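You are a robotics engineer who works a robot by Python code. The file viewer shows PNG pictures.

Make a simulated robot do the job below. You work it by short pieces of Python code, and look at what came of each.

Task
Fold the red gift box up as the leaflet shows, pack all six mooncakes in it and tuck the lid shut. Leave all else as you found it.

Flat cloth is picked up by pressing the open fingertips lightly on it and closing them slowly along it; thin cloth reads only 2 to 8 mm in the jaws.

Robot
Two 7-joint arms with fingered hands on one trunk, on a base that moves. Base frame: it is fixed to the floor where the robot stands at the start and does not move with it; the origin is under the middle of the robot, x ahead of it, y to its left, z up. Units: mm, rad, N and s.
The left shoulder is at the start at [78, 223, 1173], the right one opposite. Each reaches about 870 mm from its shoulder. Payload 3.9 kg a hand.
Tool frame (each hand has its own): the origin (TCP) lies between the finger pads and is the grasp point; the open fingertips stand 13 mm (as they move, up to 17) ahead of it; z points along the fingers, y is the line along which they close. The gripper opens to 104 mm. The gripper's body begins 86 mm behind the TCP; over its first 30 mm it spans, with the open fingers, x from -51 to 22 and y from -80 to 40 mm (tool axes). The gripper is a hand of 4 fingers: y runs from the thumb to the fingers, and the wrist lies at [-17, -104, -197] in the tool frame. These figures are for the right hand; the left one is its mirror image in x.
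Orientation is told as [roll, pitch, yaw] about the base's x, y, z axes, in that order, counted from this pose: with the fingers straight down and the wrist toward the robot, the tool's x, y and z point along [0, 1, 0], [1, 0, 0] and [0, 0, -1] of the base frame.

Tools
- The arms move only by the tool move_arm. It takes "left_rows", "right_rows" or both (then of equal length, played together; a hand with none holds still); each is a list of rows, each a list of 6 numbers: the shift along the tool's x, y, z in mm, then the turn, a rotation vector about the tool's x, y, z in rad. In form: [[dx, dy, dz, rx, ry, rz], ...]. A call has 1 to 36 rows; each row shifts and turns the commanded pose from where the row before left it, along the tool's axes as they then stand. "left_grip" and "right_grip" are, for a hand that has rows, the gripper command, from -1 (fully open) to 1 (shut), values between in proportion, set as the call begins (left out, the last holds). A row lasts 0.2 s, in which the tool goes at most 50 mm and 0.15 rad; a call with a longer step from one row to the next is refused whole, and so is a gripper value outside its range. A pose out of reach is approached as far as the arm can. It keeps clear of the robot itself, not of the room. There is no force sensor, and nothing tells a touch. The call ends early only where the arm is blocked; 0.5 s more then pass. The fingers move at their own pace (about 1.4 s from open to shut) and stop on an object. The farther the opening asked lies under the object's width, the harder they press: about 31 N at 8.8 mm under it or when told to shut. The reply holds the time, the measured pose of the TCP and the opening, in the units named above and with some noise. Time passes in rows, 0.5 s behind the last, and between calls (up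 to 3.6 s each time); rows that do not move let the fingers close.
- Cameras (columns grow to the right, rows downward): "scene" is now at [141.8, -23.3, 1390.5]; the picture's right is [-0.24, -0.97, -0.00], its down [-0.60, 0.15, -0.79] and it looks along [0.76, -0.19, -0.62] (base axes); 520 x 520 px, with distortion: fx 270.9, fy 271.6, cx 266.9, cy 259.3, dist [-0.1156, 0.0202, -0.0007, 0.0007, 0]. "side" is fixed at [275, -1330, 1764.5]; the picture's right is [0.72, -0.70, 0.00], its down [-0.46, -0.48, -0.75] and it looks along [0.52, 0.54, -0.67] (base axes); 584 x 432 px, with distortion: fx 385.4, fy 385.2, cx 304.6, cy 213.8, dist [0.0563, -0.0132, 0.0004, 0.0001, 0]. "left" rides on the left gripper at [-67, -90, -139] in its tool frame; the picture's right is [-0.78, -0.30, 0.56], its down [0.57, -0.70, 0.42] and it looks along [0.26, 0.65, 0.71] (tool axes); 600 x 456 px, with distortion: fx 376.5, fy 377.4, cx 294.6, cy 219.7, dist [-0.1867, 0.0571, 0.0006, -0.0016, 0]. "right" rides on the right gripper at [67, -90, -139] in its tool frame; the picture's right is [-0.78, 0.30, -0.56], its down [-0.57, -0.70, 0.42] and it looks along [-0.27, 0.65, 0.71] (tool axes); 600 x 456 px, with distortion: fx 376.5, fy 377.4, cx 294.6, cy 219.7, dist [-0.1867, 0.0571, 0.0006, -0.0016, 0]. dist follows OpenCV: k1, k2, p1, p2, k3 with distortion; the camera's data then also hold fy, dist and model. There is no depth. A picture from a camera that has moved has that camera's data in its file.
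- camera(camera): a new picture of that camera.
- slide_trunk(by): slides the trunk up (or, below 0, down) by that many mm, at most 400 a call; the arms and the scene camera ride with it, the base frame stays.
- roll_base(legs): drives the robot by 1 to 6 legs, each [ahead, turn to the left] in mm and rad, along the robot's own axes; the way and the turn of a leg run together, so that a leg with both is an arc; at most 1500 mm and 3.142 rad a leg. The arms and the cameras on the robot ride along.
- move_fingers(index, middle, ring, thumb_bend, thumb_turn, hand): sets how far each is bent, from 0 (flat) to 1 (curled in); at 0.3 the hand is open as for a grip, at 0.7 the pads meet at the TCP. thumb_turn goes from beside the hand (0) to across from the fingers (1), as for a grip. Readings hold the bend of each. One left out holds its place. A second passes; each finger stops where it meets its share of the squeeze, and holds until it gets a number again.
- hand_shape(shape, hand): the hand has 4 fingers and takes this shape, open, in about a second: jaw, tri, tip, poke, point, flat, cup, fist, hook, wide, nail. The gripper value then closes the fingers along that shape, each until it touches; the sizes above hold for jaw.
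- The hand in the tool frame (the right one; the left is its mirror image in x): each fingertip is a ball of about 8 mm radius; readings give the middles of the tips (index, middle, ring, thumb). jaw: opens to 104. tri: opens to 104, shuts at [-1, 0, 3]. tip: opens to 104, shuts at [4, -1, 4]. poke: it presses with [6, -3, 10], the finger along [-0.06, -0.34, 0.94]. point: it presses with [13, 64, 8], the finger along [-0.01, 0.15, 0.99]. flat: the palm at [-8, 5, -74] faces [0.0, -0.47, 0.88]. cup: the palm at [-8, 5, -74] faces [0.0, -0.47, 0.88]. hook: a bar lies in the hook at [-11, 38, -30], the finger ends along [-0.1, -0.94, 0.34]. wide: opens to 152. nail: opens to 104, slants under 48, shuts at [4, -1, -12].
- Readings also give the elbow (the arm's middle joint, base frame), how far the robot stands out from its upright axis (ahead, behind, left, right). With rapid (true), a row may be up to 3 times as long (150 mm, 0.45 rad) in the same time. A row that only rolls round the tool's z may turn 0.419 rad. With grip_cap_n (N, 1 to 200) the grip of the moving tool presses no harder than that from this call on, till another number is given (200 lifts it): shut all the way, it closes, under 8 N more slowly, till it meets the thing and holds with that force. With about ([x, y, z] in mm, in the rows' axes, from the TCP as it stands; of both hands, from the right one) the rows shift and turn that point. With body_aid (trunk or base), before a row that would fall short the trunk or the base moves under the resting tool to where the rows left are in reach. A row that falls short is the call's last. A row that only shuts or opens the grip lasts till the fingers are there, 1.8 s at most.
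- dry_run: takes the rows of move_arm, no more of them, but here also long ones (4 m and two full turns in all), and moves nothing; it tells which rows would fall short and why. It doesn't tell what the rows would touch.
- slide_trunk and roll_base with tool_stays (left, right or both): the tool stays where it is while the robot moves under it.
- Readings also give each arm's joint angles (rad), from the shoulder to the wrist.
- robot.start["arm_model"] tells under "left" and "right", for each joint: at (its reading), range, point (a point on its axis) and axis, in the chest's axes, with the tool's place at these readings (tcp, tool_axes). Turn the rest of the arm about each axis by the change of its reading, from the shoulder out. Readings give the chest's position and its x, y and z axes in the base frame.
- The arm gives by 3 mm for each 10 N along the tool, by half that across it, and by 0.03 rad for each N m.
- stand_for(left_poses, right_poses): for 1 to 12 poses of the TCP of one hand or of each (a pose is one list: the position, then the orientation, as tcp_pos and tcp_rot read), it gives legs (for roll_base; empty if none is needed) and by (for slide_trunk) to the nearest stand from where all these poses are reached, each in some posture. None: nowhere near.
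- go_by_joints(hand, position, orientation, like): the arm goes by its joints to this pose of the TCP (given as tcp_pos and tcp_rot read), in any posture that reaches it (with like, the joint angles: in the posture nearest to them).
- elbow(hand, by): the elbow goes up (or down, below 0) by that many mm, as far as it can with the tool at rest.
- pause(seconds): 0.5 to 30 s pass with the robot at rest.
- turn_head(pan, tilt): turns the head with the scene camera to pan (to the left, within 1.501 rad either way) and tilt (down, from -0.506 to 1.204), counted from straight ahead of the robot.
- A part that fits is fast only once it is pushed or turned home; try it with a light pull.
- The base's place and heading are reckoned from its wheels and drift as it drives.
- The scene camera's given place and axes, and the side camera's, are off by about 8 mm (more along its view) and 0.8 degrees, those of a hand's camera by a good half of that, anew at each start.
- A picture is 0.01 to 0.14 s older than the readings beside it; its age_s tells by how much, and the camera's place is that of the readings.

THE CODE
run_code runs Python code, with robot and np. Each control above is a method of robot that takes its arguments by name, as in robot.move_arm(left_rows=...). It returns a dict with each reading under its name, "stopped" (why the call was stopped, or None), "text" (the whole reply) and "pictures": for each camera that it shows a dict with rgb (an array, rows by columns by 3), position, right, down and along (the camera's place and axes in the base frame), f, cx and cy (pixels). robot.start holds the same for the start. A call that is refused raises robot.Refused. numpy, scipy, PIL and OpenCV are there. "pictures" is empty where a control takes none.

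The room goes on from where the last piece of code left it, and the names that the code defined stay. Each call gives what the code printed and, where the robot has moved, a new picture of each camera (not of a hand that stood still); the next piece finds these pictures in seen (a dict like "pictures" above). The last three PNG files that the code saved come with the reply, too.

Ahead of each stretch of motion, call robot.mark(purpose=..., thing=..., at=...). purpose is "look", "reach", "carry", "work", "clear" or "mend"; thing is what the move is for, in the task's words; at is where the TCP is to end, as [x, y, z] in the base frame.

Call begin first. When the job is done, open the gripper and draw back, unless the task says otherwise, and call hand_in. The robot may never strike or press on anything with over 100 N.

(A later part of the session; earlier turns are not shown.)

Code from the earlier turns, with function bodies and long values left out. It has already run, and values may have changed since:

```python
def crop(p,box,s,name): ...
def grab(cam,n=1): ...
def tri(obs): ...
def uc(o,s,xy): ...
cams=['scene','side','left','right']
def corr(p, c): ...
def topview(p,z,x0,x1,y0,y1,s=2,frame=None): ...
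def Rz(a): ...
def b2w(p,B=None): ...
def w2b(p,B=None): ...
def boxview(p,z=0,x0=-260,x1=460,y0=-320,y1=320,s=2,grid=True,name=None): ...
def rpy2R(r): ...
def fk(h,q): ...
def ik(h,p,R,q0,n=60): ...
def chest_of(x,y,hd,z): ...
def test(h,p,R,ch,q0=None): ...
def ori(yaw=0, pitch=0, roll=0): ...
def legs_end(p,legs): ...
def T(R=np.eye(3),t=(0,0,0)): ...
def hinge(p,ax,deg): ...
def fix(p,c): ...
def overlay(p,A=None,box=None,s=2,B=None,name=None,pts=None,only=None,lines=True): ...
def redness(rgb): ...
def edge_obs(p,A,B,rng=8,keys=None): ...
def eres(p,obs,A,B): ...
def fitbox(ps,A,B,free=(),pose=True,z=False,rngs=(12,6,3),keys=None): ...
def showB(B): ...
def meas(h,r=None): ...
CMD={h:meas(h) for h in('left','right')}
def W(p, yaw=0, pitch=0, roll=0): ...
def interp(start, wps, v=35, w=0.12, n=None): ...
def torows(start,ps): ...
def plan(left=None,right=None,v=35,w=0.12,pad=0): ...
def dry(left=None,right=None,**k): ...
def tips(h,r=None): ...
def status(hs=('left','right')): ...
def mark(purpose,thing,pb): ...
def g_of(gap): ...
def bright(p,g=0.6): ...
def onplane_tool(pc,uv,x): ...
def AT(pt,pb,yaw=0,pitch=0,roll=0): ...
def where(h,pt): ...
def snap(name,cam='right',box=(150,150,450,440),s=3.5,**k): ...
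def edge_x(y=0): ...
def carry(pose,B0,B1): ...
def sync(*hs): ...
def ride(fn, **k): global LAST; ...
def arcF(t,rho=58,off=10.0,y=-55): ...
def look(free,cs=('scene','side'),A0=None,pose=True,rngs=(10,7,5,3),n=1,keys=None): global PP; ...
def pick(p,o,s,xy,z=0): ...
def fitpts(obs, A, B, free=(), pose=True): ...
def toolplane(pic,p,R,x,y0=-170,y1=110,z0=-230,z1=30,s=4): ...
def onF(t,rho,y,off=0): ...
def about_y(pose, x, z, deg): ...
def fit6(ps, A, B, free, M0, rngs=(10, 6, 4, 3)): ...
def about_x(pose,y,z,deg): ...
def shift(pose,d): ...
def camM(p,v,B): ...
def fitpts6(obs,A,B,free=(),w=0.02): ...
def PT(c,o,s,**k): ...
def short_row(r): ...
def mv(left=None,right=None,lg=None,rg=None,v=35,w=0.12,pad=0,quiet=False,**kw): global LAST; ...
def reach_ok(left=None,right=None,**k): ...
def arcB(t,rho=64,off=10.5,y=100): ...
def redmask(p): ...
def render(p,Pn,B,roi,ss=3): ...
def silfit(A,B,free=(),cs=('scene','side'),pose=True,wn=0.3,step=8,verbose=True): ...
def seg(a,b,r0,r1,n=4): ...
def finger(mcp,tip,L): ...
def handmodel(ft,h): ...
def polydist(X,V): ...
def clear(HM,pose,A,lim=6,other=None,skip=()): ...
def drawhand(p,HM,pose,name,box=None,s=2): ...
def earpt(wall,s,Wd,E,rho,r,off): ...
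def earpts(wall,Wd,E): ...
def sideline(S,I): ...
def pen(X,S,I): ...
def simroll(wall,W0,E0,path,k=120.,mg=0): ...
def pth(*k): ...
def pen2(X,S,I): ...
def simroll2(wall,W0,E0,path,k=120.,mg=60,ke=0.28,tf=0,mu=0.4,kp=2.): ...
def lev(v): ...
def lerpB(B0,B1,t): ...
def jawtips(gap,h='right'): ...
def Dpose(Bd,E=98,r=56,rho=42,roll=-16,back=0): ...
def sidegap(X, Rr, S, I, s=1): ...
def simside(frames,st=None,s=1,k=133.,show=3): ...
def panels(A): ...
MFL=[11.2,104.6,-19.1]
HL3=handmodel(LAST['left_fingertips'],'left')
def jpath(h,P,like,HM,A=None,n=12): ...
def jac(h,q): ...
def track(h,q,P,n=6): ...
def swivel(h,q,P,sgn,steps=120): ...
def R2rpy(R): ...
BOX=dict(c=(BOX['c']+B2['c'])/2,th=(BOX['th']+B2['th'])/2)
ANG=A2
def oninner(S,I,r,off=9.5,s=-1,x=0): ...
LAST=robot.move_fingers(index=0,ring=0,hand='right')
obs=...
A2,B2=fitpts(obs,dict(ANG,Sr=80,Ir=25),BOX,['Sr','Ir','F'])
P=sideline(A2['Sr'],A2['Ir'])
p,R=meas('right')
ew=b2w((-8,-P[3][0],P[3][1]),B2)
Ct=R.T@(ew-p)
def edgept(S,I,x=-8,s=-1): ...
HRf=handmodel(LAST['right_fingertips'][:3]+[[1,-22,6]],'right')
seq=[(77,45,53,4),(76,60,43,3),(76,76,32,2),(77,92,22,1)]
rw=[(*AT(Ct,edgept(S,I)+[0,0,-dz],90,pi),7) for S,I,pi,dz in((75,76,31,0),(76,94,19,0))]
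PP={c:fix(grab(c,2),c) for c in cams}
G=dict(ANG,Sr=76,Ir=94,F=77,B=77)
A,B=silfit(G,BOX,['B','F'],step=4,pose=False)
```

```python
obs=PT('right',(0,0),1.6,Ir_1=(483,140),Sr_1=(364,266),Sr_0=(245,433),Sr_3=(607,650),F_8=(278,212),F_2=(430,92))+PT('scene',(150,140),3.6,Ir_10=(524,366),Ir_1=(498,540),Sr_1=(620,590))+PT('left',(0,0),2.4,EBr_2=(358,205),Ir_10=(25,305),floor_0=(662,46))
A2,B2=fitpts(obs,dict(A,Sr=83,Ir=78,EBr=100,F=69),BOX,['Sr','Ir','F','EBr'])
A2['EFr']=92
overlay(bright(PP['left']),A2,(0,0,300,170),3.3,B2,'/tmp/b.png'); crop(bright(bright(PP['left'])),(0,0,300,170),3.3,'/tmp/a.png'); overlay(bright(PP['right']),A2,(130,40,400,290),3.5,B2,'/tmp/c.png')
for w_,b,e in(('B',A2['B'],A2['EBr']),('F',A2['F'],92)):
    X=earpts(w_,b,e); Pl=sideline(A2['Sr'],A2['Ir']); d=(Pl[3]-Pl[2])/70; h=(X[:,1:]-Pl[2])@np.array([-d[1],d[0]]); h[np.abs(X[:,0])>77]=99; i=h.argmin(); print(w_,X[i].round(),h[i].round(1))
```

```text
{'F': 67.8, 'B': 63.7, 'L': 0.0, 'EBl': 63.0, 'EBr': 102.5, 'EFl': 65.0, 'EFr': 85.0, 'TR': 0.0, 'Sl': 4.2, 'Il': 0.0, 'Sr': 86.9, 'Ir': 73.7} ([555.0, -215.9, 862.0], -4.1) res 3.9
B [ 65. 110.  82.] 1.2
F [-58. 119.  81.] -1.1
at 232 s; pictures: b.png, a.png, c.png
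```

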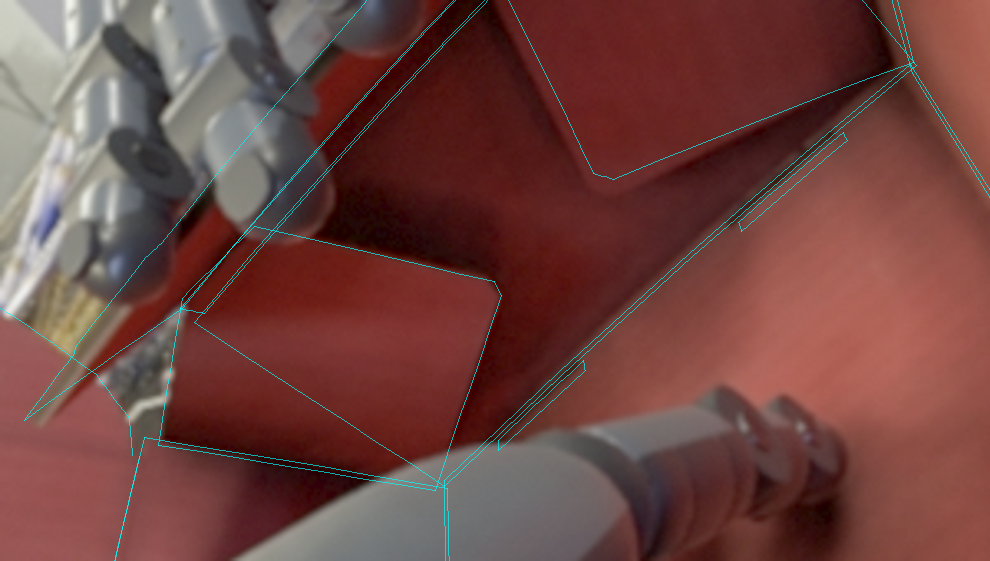

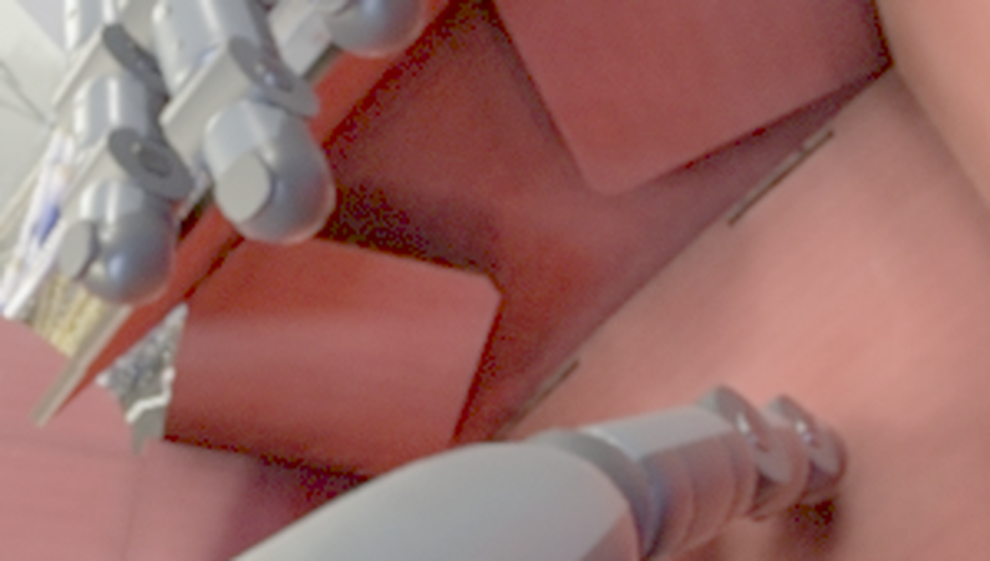

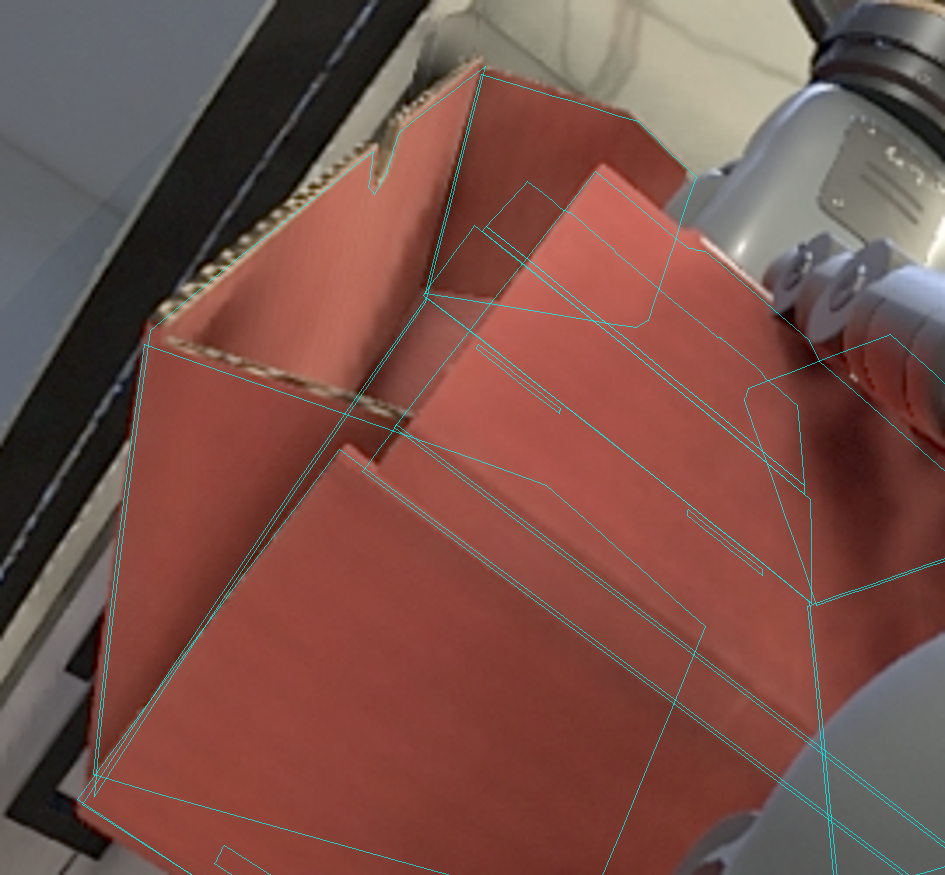

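```python
BOX=dict(c=(BOX['c']+B2['c'])/2,th=(BOX['th']+B2['th'])/2); ANG=dict(A2,Sr=86,Ir=74,EFr=93)
HL3=handmodel(LAST['left_fingertips'],'left'); HRf=handmodel(LAST['right_fingertips'],'right'); print(LAST['left_fingertips'],tips('left').round())
PADL=[11.2,94,-17]   # point on the pad side of the middle finger, behind the ball
cp=lambda b,E:earpt('B',1,b,E,61.5,62,0)
print(cp(64,63).round(),cp(76,72).round(),cp(90,80).round())
go=[(*AT(MFL,(-3,-18,26),-88,-6),20),AT(MFL,(2,25,75),-88,-4),AT(MFL,(28,90,112),-88,2),AT(PADL,cp(64,63)+[0,0,18],-84,16)]
pr=[(*AT(PADL,cp(b,E)+[0,0,dz],-84,16),9) for b,E,dz in((64,63,0),(73,69,-1),(82,75,-1),(90,80,0))]
print([clear(HL3,w_,ANG,lim=10,other=(HRf,meas('right'))) for w_ in interp(CMD['left'],go)])
print([clear(HL3,w_,dict(ANG,B=b,EBl=E),lim=8) for w_,(b,E) in zip(pr,((64,63),(73,69),(82,75),(90,80)))])
print(reach_ok(go+pr,None))
```

```text
[[-15.7, 91.9, -20.1], [11.0, 106.8, -20.2], [38.5, 94.9, -22.6], [-13.6, 35.0, -28.1]] [[-28. -20.   6.]
 [ -0. -34.   6.]
 [ 27. -21.  10.]
 [-28.  36.  18.]]
[ 57. 149.  79.] [ 37. 140.  73.] [ 18. 131.  61.]
['middletip/floor -1, indextip/floor 0, middletip/counter 1, ringtip/floor 2, indextip/counter 3, ringtip/counter 5', '', '', '', '', '', '', '', '', '']
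['middletip/EBl 2, indextip/EBl 5, middle/EBl 7', 'middletip/EBl 1, ringtip/EBl 5, indextip/EBl 5, middle/EBl 6', 'middletip/EBl 1, ringtip/EBl 2, middle/EBl 6, indextip/EBl 6', 'ringtip/EBl -0, middletip/EBl 1, middle/EBl 6, indextip/EBl 8']
True
at 232 s; pictures: scene, side
```

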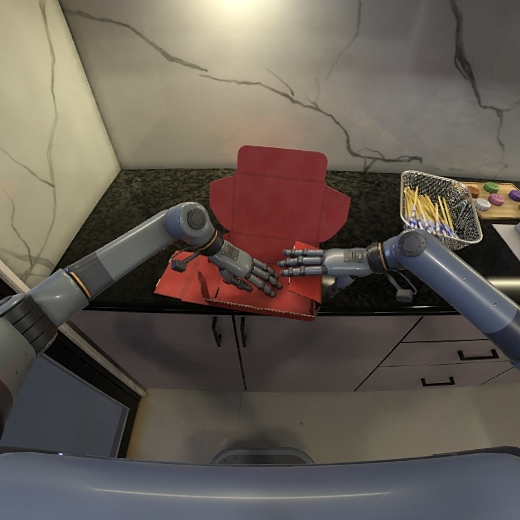

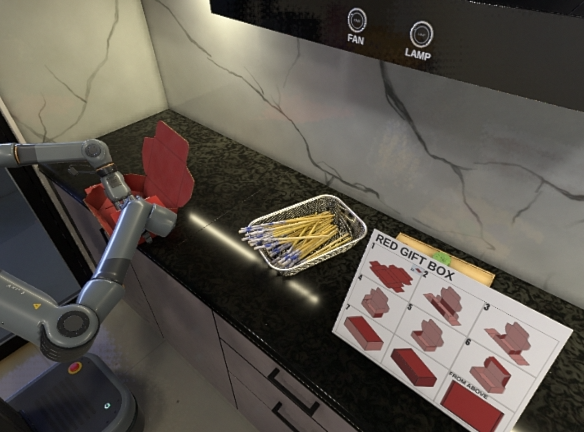

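```python
PADL=[11.2,88.4,-21]
go[-1]=AT(PADL,cp(64,63)+[0,0,17],-84,16)
mark('reach','back-left ear of the red gift box',w2b(go[-1][0]))
mv(go,None,v=36); status(['right']); print(LAST['left_fingertips'])
PP={c:fix(grab(c,2),c) for c in cams}
A,B=silfit(ANG,BOX,['B','Sl'],step=3)
overlay(bright(PP['scene']),A,(130,140,400,340),3.4,B,'/tmp/a.png',pts=b2w(tips('left')));overlay(bright(PP['left']),A,None,1.6,B,'/tmp/b.png');overlay(bright(PP['right']),A,None,1.6,B,'/tmp/c.png')
```

```text
left tcp [ 37.5 222.7  52.6] err [ 0.1 -3.6  1.5] [-0.3 -0.3 -0.1] gap 44.5 tips [[30.2, 137.0, 99.5], [58.1, 129.4, 100.2], [84.3, 142.4, 101.2], [26.4, 195.8, 89.3]] elbow [-300.  337.  235.]
right tcp [ -15.9 -127.8   43.4] err [0.7 2.9 7.6] [ 1.  -0.2 -0.2] gap 121.3 tips [[-34.3, -45.4, 100.6], [-6.1, -34.2, 98.3], [22.8, -42.8, 104.2], [-15.1, -157.3, 26.6]] elbow [-278. -507.  208.]
[[-15.8, 94.3, -21.3], [11.1, 104.5, -18.9], [38.5, 94.9, -22.6], [-13.6, 35.0, -28.1]]
{'F': 67.8, 'B': 64.5, 'L': 0.0, 'EBl': 63.0, 'EBr': 102.5, 'EFl': 65.0, 'EFr': 93.0, 'TR': 0.0, 'Sl': 4.0, 'Il': 0.0, 'Sr': 86.0, 'Ir': 74.0} ([554.6, -217.0, 862.0], -3.35) cost 1350
at 236 s; pictures: scene, left, side, a.png, b.png, c.png
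```

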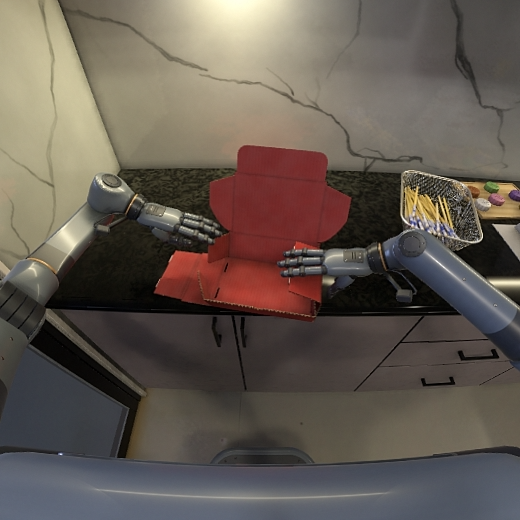

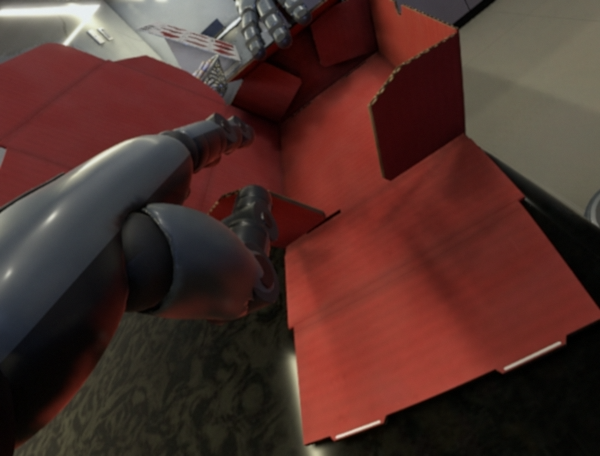

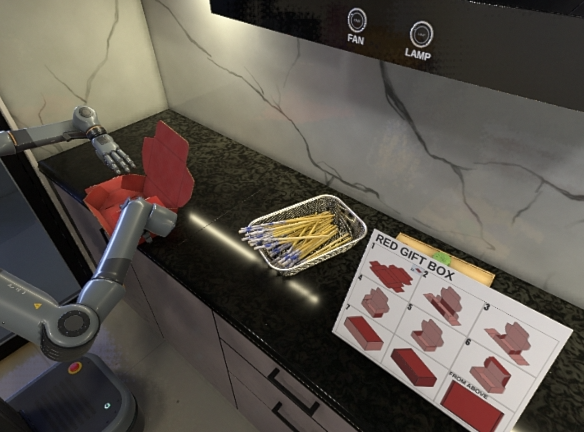

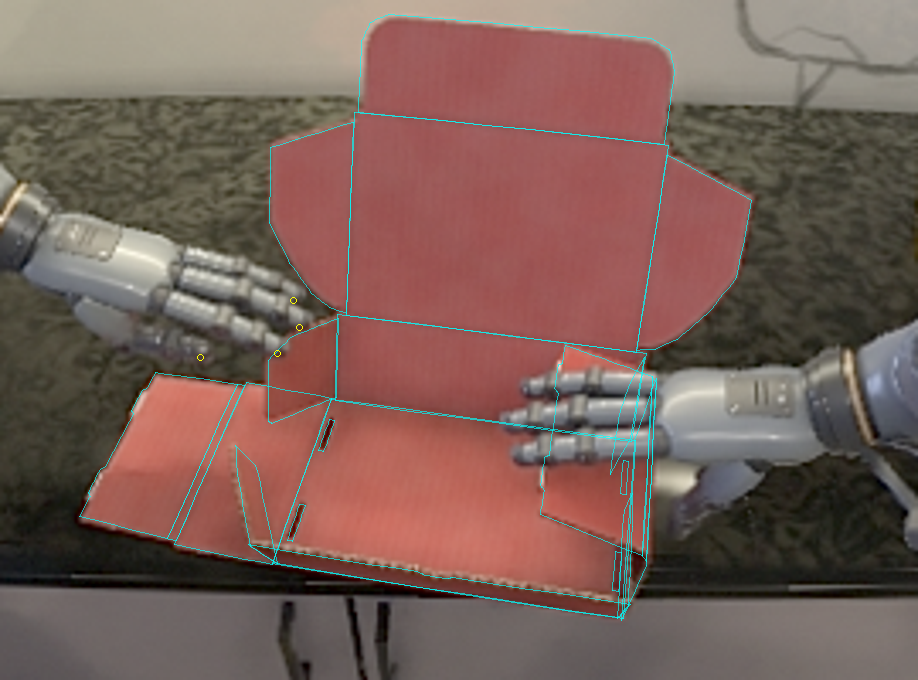

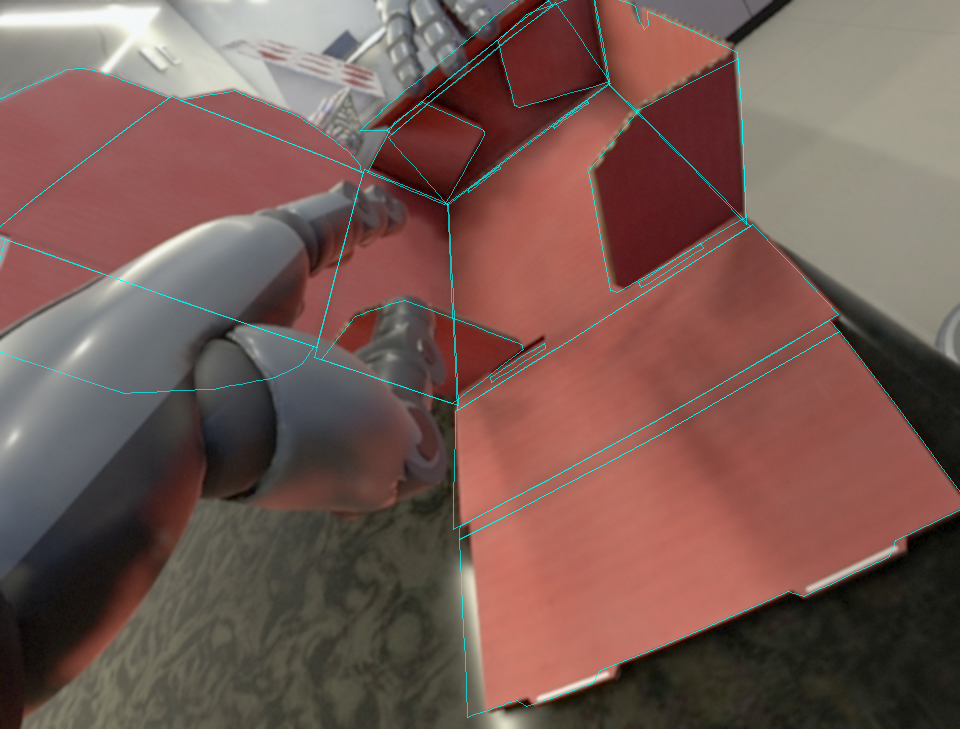

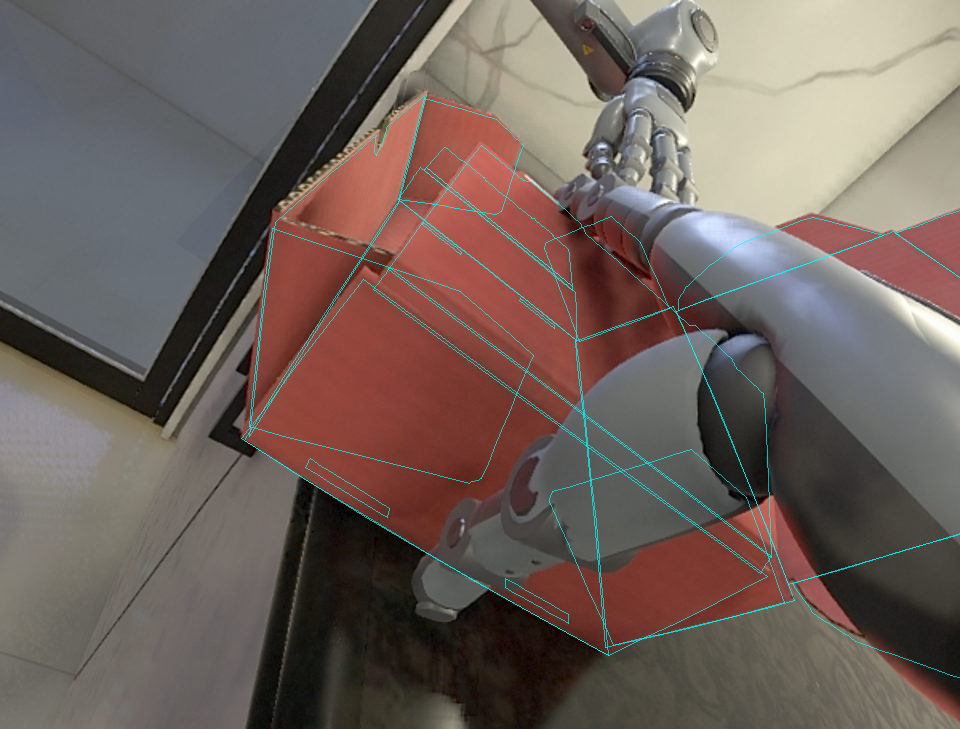

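```python
BOX=B; ANG=A
pr=[(*AT(PADL,cp(b,E)+[0,2,dz],-84,16),9) for b,E,dz in((64,63,0),(73,68,-2),(82,73,-3),(90,77,-2))]
mark('work','back wall of the red gift box (hold it upright by its ear)',w2b(pr[-1][0]))
mv(pr,None); status(['right'])
PP={c:fix(grab(c,2),c) for c in cams}
A,B=silfit(dict(ANG,B=86,EBl=77,EBr=87),BOX,['B','F'],step=3)
overlay(bright(PP['scene']),A,(130,140,400,340),3.4,B,'/tmp/a.png',pts=b2w(tips('left')));overlay(bright(PP['left']),A,None,1.6,B,'/tmp/b.png');overlay(bright(PP['right']),A,None,1.6,B,'/tmp/c.png')
```

```text
left tcp [ -1.4 209.1  18. ] err [-1.  -5.   3.9] [-1.5 -0.9 -0.2] gap 44.5 tips [[-9.4, 124.4, 66.5], [18.6, 115.2, 72.5], [45.6, 129.1, 71.4], [-12.9, 182.9, 55.1]] elbow [-341.  355.  210.]
right tcp [ -17.4 -127.7   40. ] err [0.3 1.1 4.2] [ 0.4 -0.2 -0.1] gap 119.7 tips [[-34.3, -45.0, 94.3], [-7.5, -33.6, 95.2], [21.2, -43.9, 93.5], [-16.6, -157.4, 23.5]] elbow [-280. -502.  208.]
{'F': 74.6, 'B': 81.4, 'L': 0.0, 'EBl': 77.0, 'EBr': 87.0, 'EFl': 65.0, 'EFr': 93.0, 'TR': 0.0, 'Sl': 4.0, 'Il': 0.0, 'Sr': 86.0, 'Ir': 74.0} ([551.8, -225.3, 862.0], -1.71) cost 1503
at 239 s; pictures: scene, left, side, a.png, b.png, c.png
```

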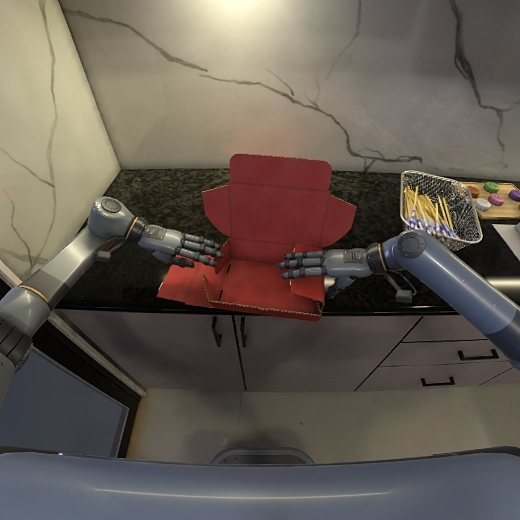

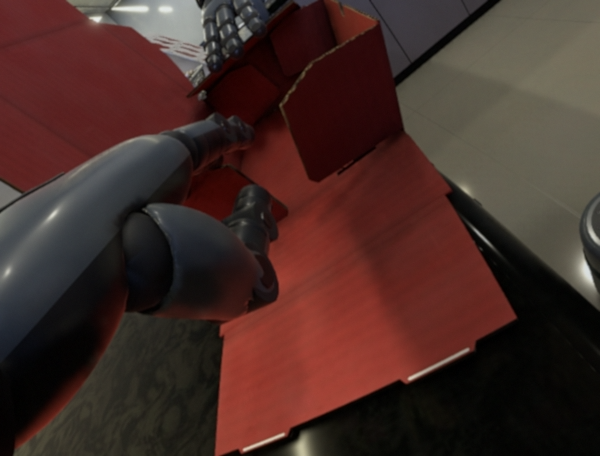

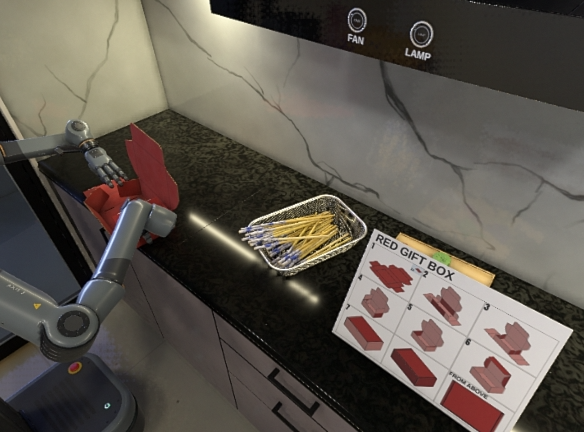

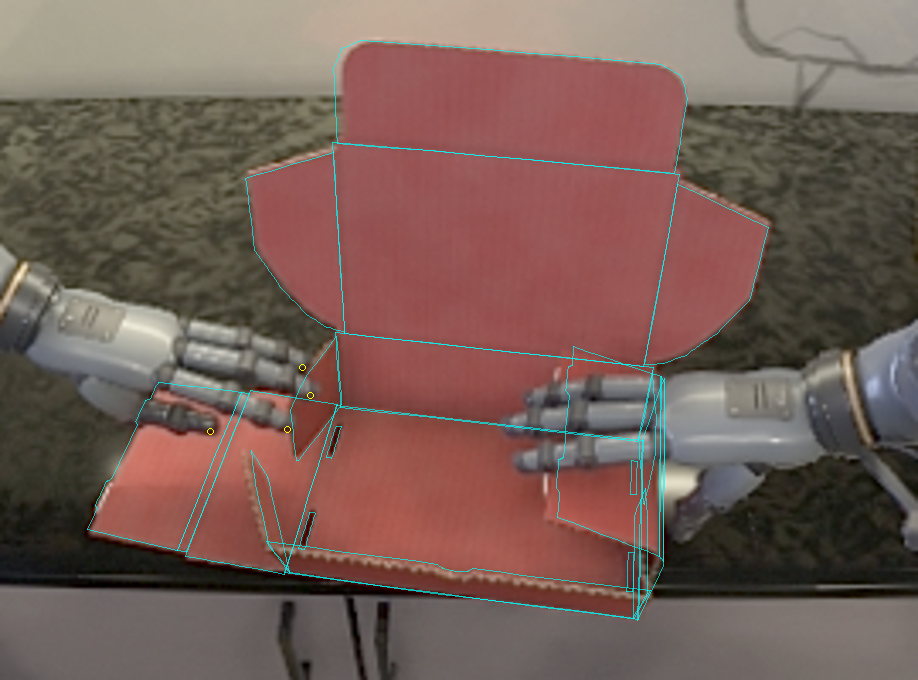

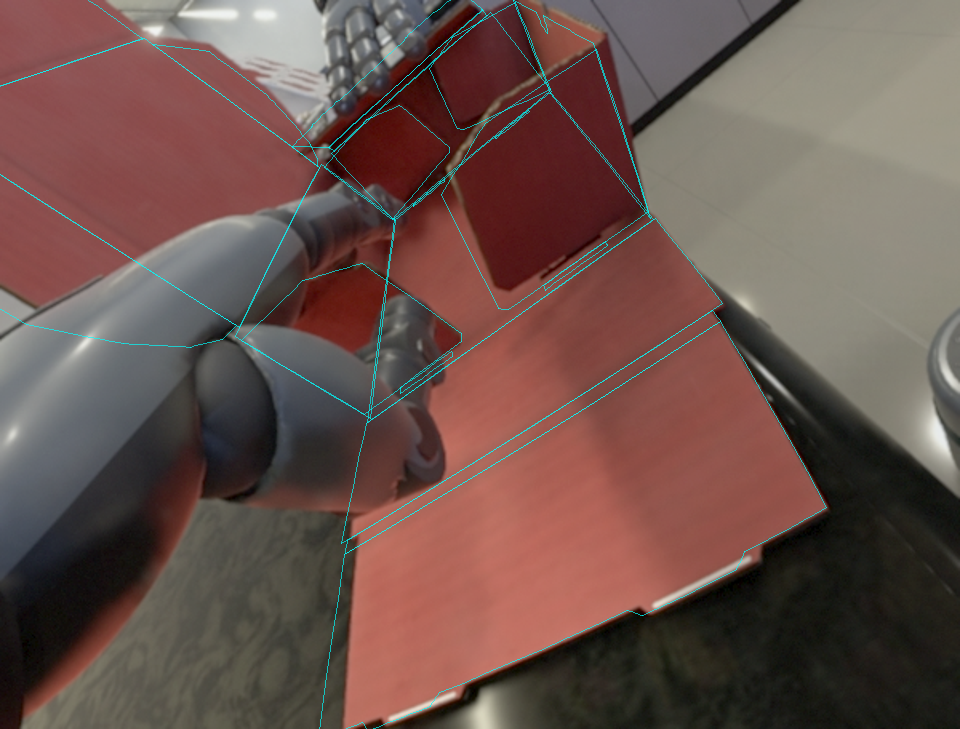

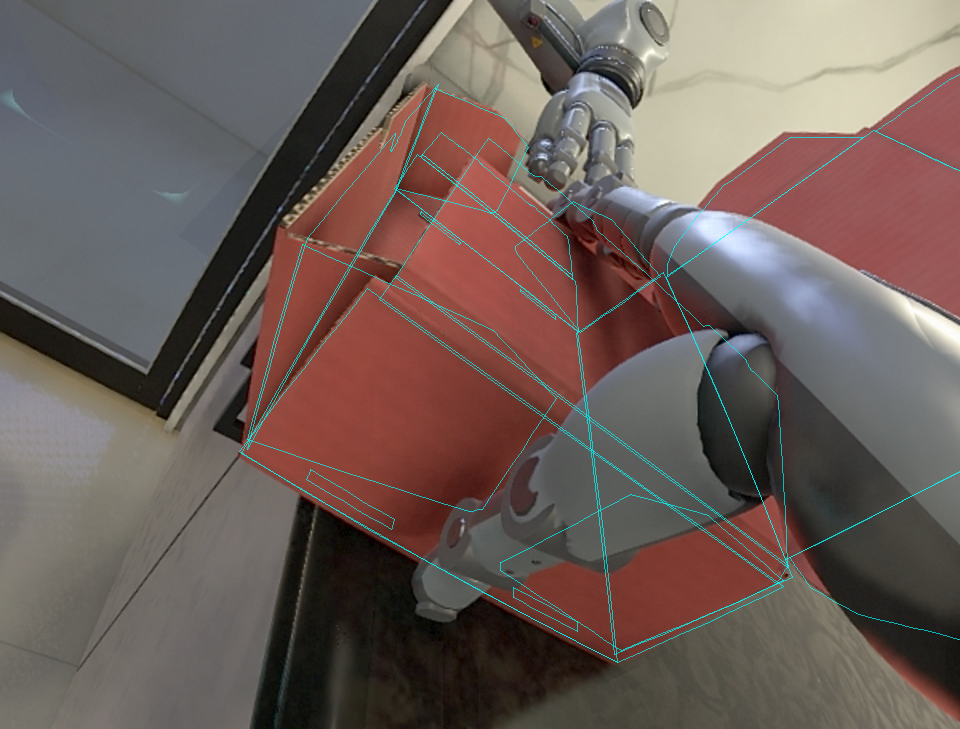

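```python
BOX=B
obs=PT('right',(0,0),1.6,Ir_1=(474,154),Sr_1=(374,277),Sr_0=(240,455),Sr_3=(618,662),F_8=(280,226),F_2=(425,86))+PT('scene',(130,140),3.4,Ir_1=(546,522),Sr_0=(638,620))+PT('left',(0,0),1.6,EFl_2=(505,291),floor_3=(650,216),Sl_1=(723,303))
A2,B2=fitpts(obs,dict(A,Sr=90,Ir=78,F=69),BOX,['Sr','Ir','F','EFl'])
A2['EFr']=100
overlay(bright(PP['left']),A2,(170,0,400,150),4.2,B2,'/tmp/b.png'); crop(bright(bright(PP['left'])),(170,0,400,150),4.2,'/tmp/a.png')
print(w2b(b2w(tips('right')),B2).round(),w2b(b2w(tips('left')),B2).round(),sideline(A2['Sr'],A2['Ir']).round(),LAST['right_fingertips'])
```

```text
{'F': 68.7, 'B': 81.4, 'L': 0.0, 'EBl': 77.0, 'EBr': 87.0, 'EFl': 60.9, 'EFr': 93.0, 'TR': 0.0, 'Sl': 4.0, 'Il': 0.0, 'Sr': 91.0, 'Ir': 76.3} ([551.8, -225.6, 862.0], -1.54) res 3.8
[[ -33.  -35.   94.]
 [  -6.  -25.   95.]
 [  22.  -36.   94.]
 [ -19. -148.   24.]] [[ -3. 133.  66.]
 [ 25. 123.  72.]
 [ 52. 136.  71.]
 [ -5. 192.  55.]] [[124.  -1.]
 [123.  72.]
 [119.  77.]
 [ 50.  93.]] [[16.3, 96.1, -23.8], [-10.5, 107.0, -20.9], [-39.2, 96.6, -22.6], [-0.6, -33.5, 5.7]]
at 239 s; pictures: b.png, a.png
```

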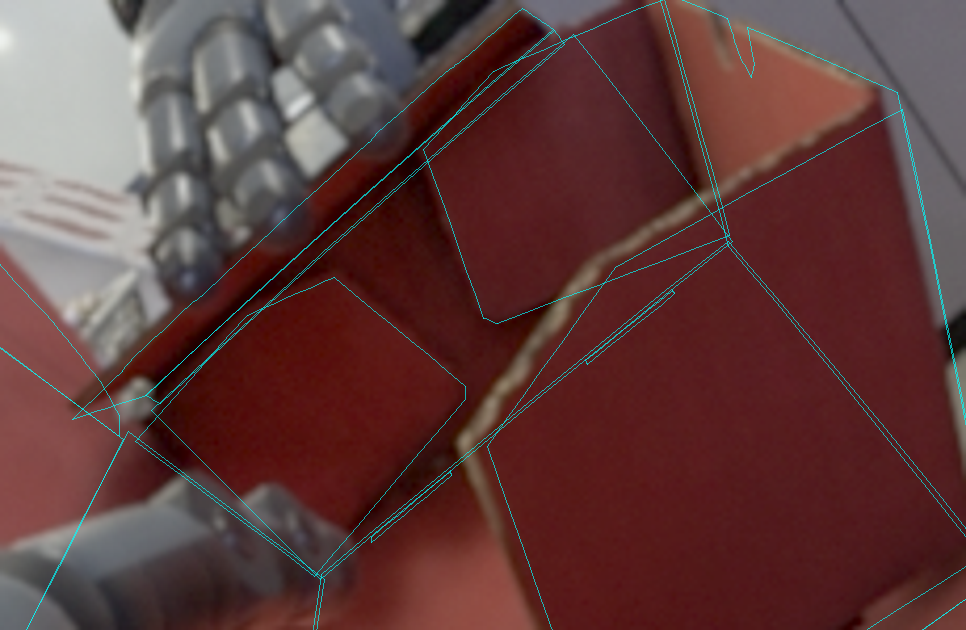

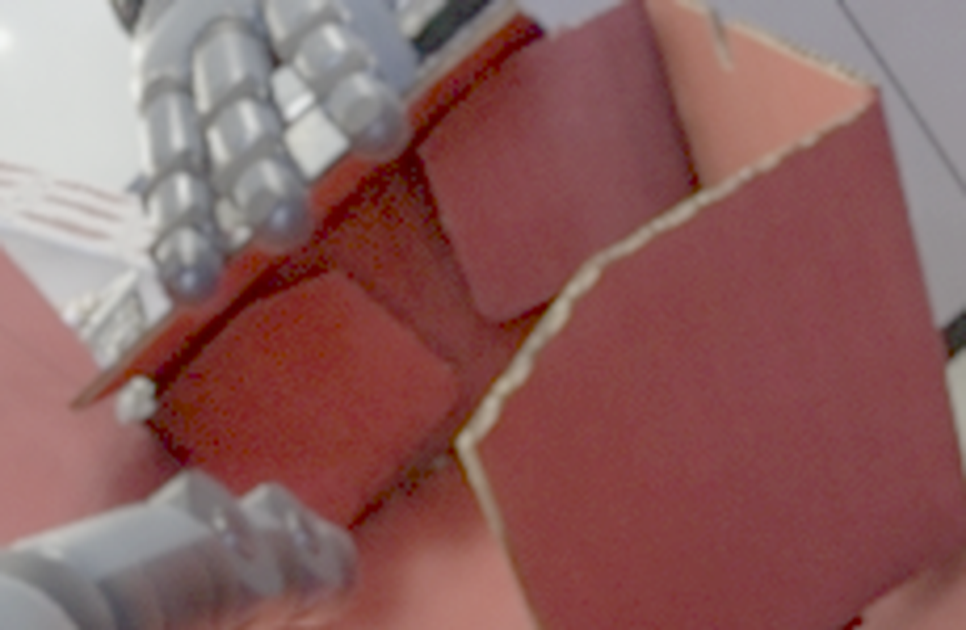

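```python
BOX=B2; ANG=dict(A2,EFl=61,EBr=91)
cf=lambda b,E:earpt('F',1,b,E,61.5,62,0)
go=[(*shift(CMD['left'],(10,5,16)),10),(*shift(CMD['left'],(6,12,38)),18),AT(PADL,cf(69,61)+[2,3,20],-92,16)]
pr=[(*AT(PADL,cf(b,E)+[0,4,dz],-92,16),9) for b,E,dz in((69,61,0),(76,62,-2),(83,63,-3),(91,64,-3))]
HL3=handmodel(LAST['left_fingertips'],'left')
print([clear(HL3,w_,dict(ANG,EBl=65),lim=6) for w_ in interp(CMD['left'],go)]); print([clear(HL3,w_,dict(ANG,F=b,EFl=62,EBl=64),lim=8) for w_,b in zip(pr,(69,76,83,90))])
assert reach_ok(go+pr,None)
mark('work','front wall of the red gift box (hold it upright by its ear)',w2b(pr[-1][0]))
mv(go+pr,None,v=30); status(['right'])
PP={c:fix(grab(c,2),c) for c in cams}
A,B=silfit(dict(ANG,F=85,EFl=63,EBl=64,EFr=91),BOX,['B'],step=3)
overlay(bright(PP['scene']),A,(130,140,400,340),3.4,B,'/tmp/a.png',pts=b2w(tips('left')));overlay(bright(PP['left']),A,None,1.6,B,'/tmp/b.png');overlay(bright(PP['right']),A,None,1.6,B,'/tmp/c.png')
```

```text
['ringtip/EBl -1, middletip/EBl 4', 'middletip/EBl 5', '', '', '', '', '']
['middletip/EFl 3, indextip/EFl 5', 'middletip/EFl 2, indextip/EFl 3, middle/EFl 7', 'middletip/EFl 1, indextip/EFl 2, middle/EFl 5', 'indextip/EFl 1, middletip/EFl 1, middle/EFl 4, ringtip/EBl 7']
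left tcp [-30.1 229.2  13.3] err [ 0.6 -2.1  1.1] [-0.5 -0.2  0.2] gap 48.9 tips [[-50.4, 143.9, 67.6], [-21.6, 134.0, 60.1], [5.0, 142.6, 60.4], [-44.6, 204.1, 50.1]] elbow [-352.  391.  211.]
right tcp [ -18.6 -119.8   35.6] err [ 0.6 -0.4 -0.2] [ 0.1 -0.1  0. ] gap 119.2 tips [[-33.9, -36.6, 91.4], [-5.9, -26.9, 89.9], [23.0, -37.5, 89.7], [-18.7, -149.6, 19.3]] elbow [-295. -484.  205.]
{'F': 85.0, 'B': 79.5, 'L': 0.0, 'EBl': 64.0, 'EBr': 91.0, 'EFl': 63.0, 'EFr': 91.0, 'TR': 0.0, 'Sl': 4.0, 'Il': 0.0, 'Sr': 91.0, 'Ir': 76.3} ([551.8, -227.6, 862.0], -1.03) cost 1657
at 244 s; pictures: scene, right, left, side, a.png, b.png, c.png
```

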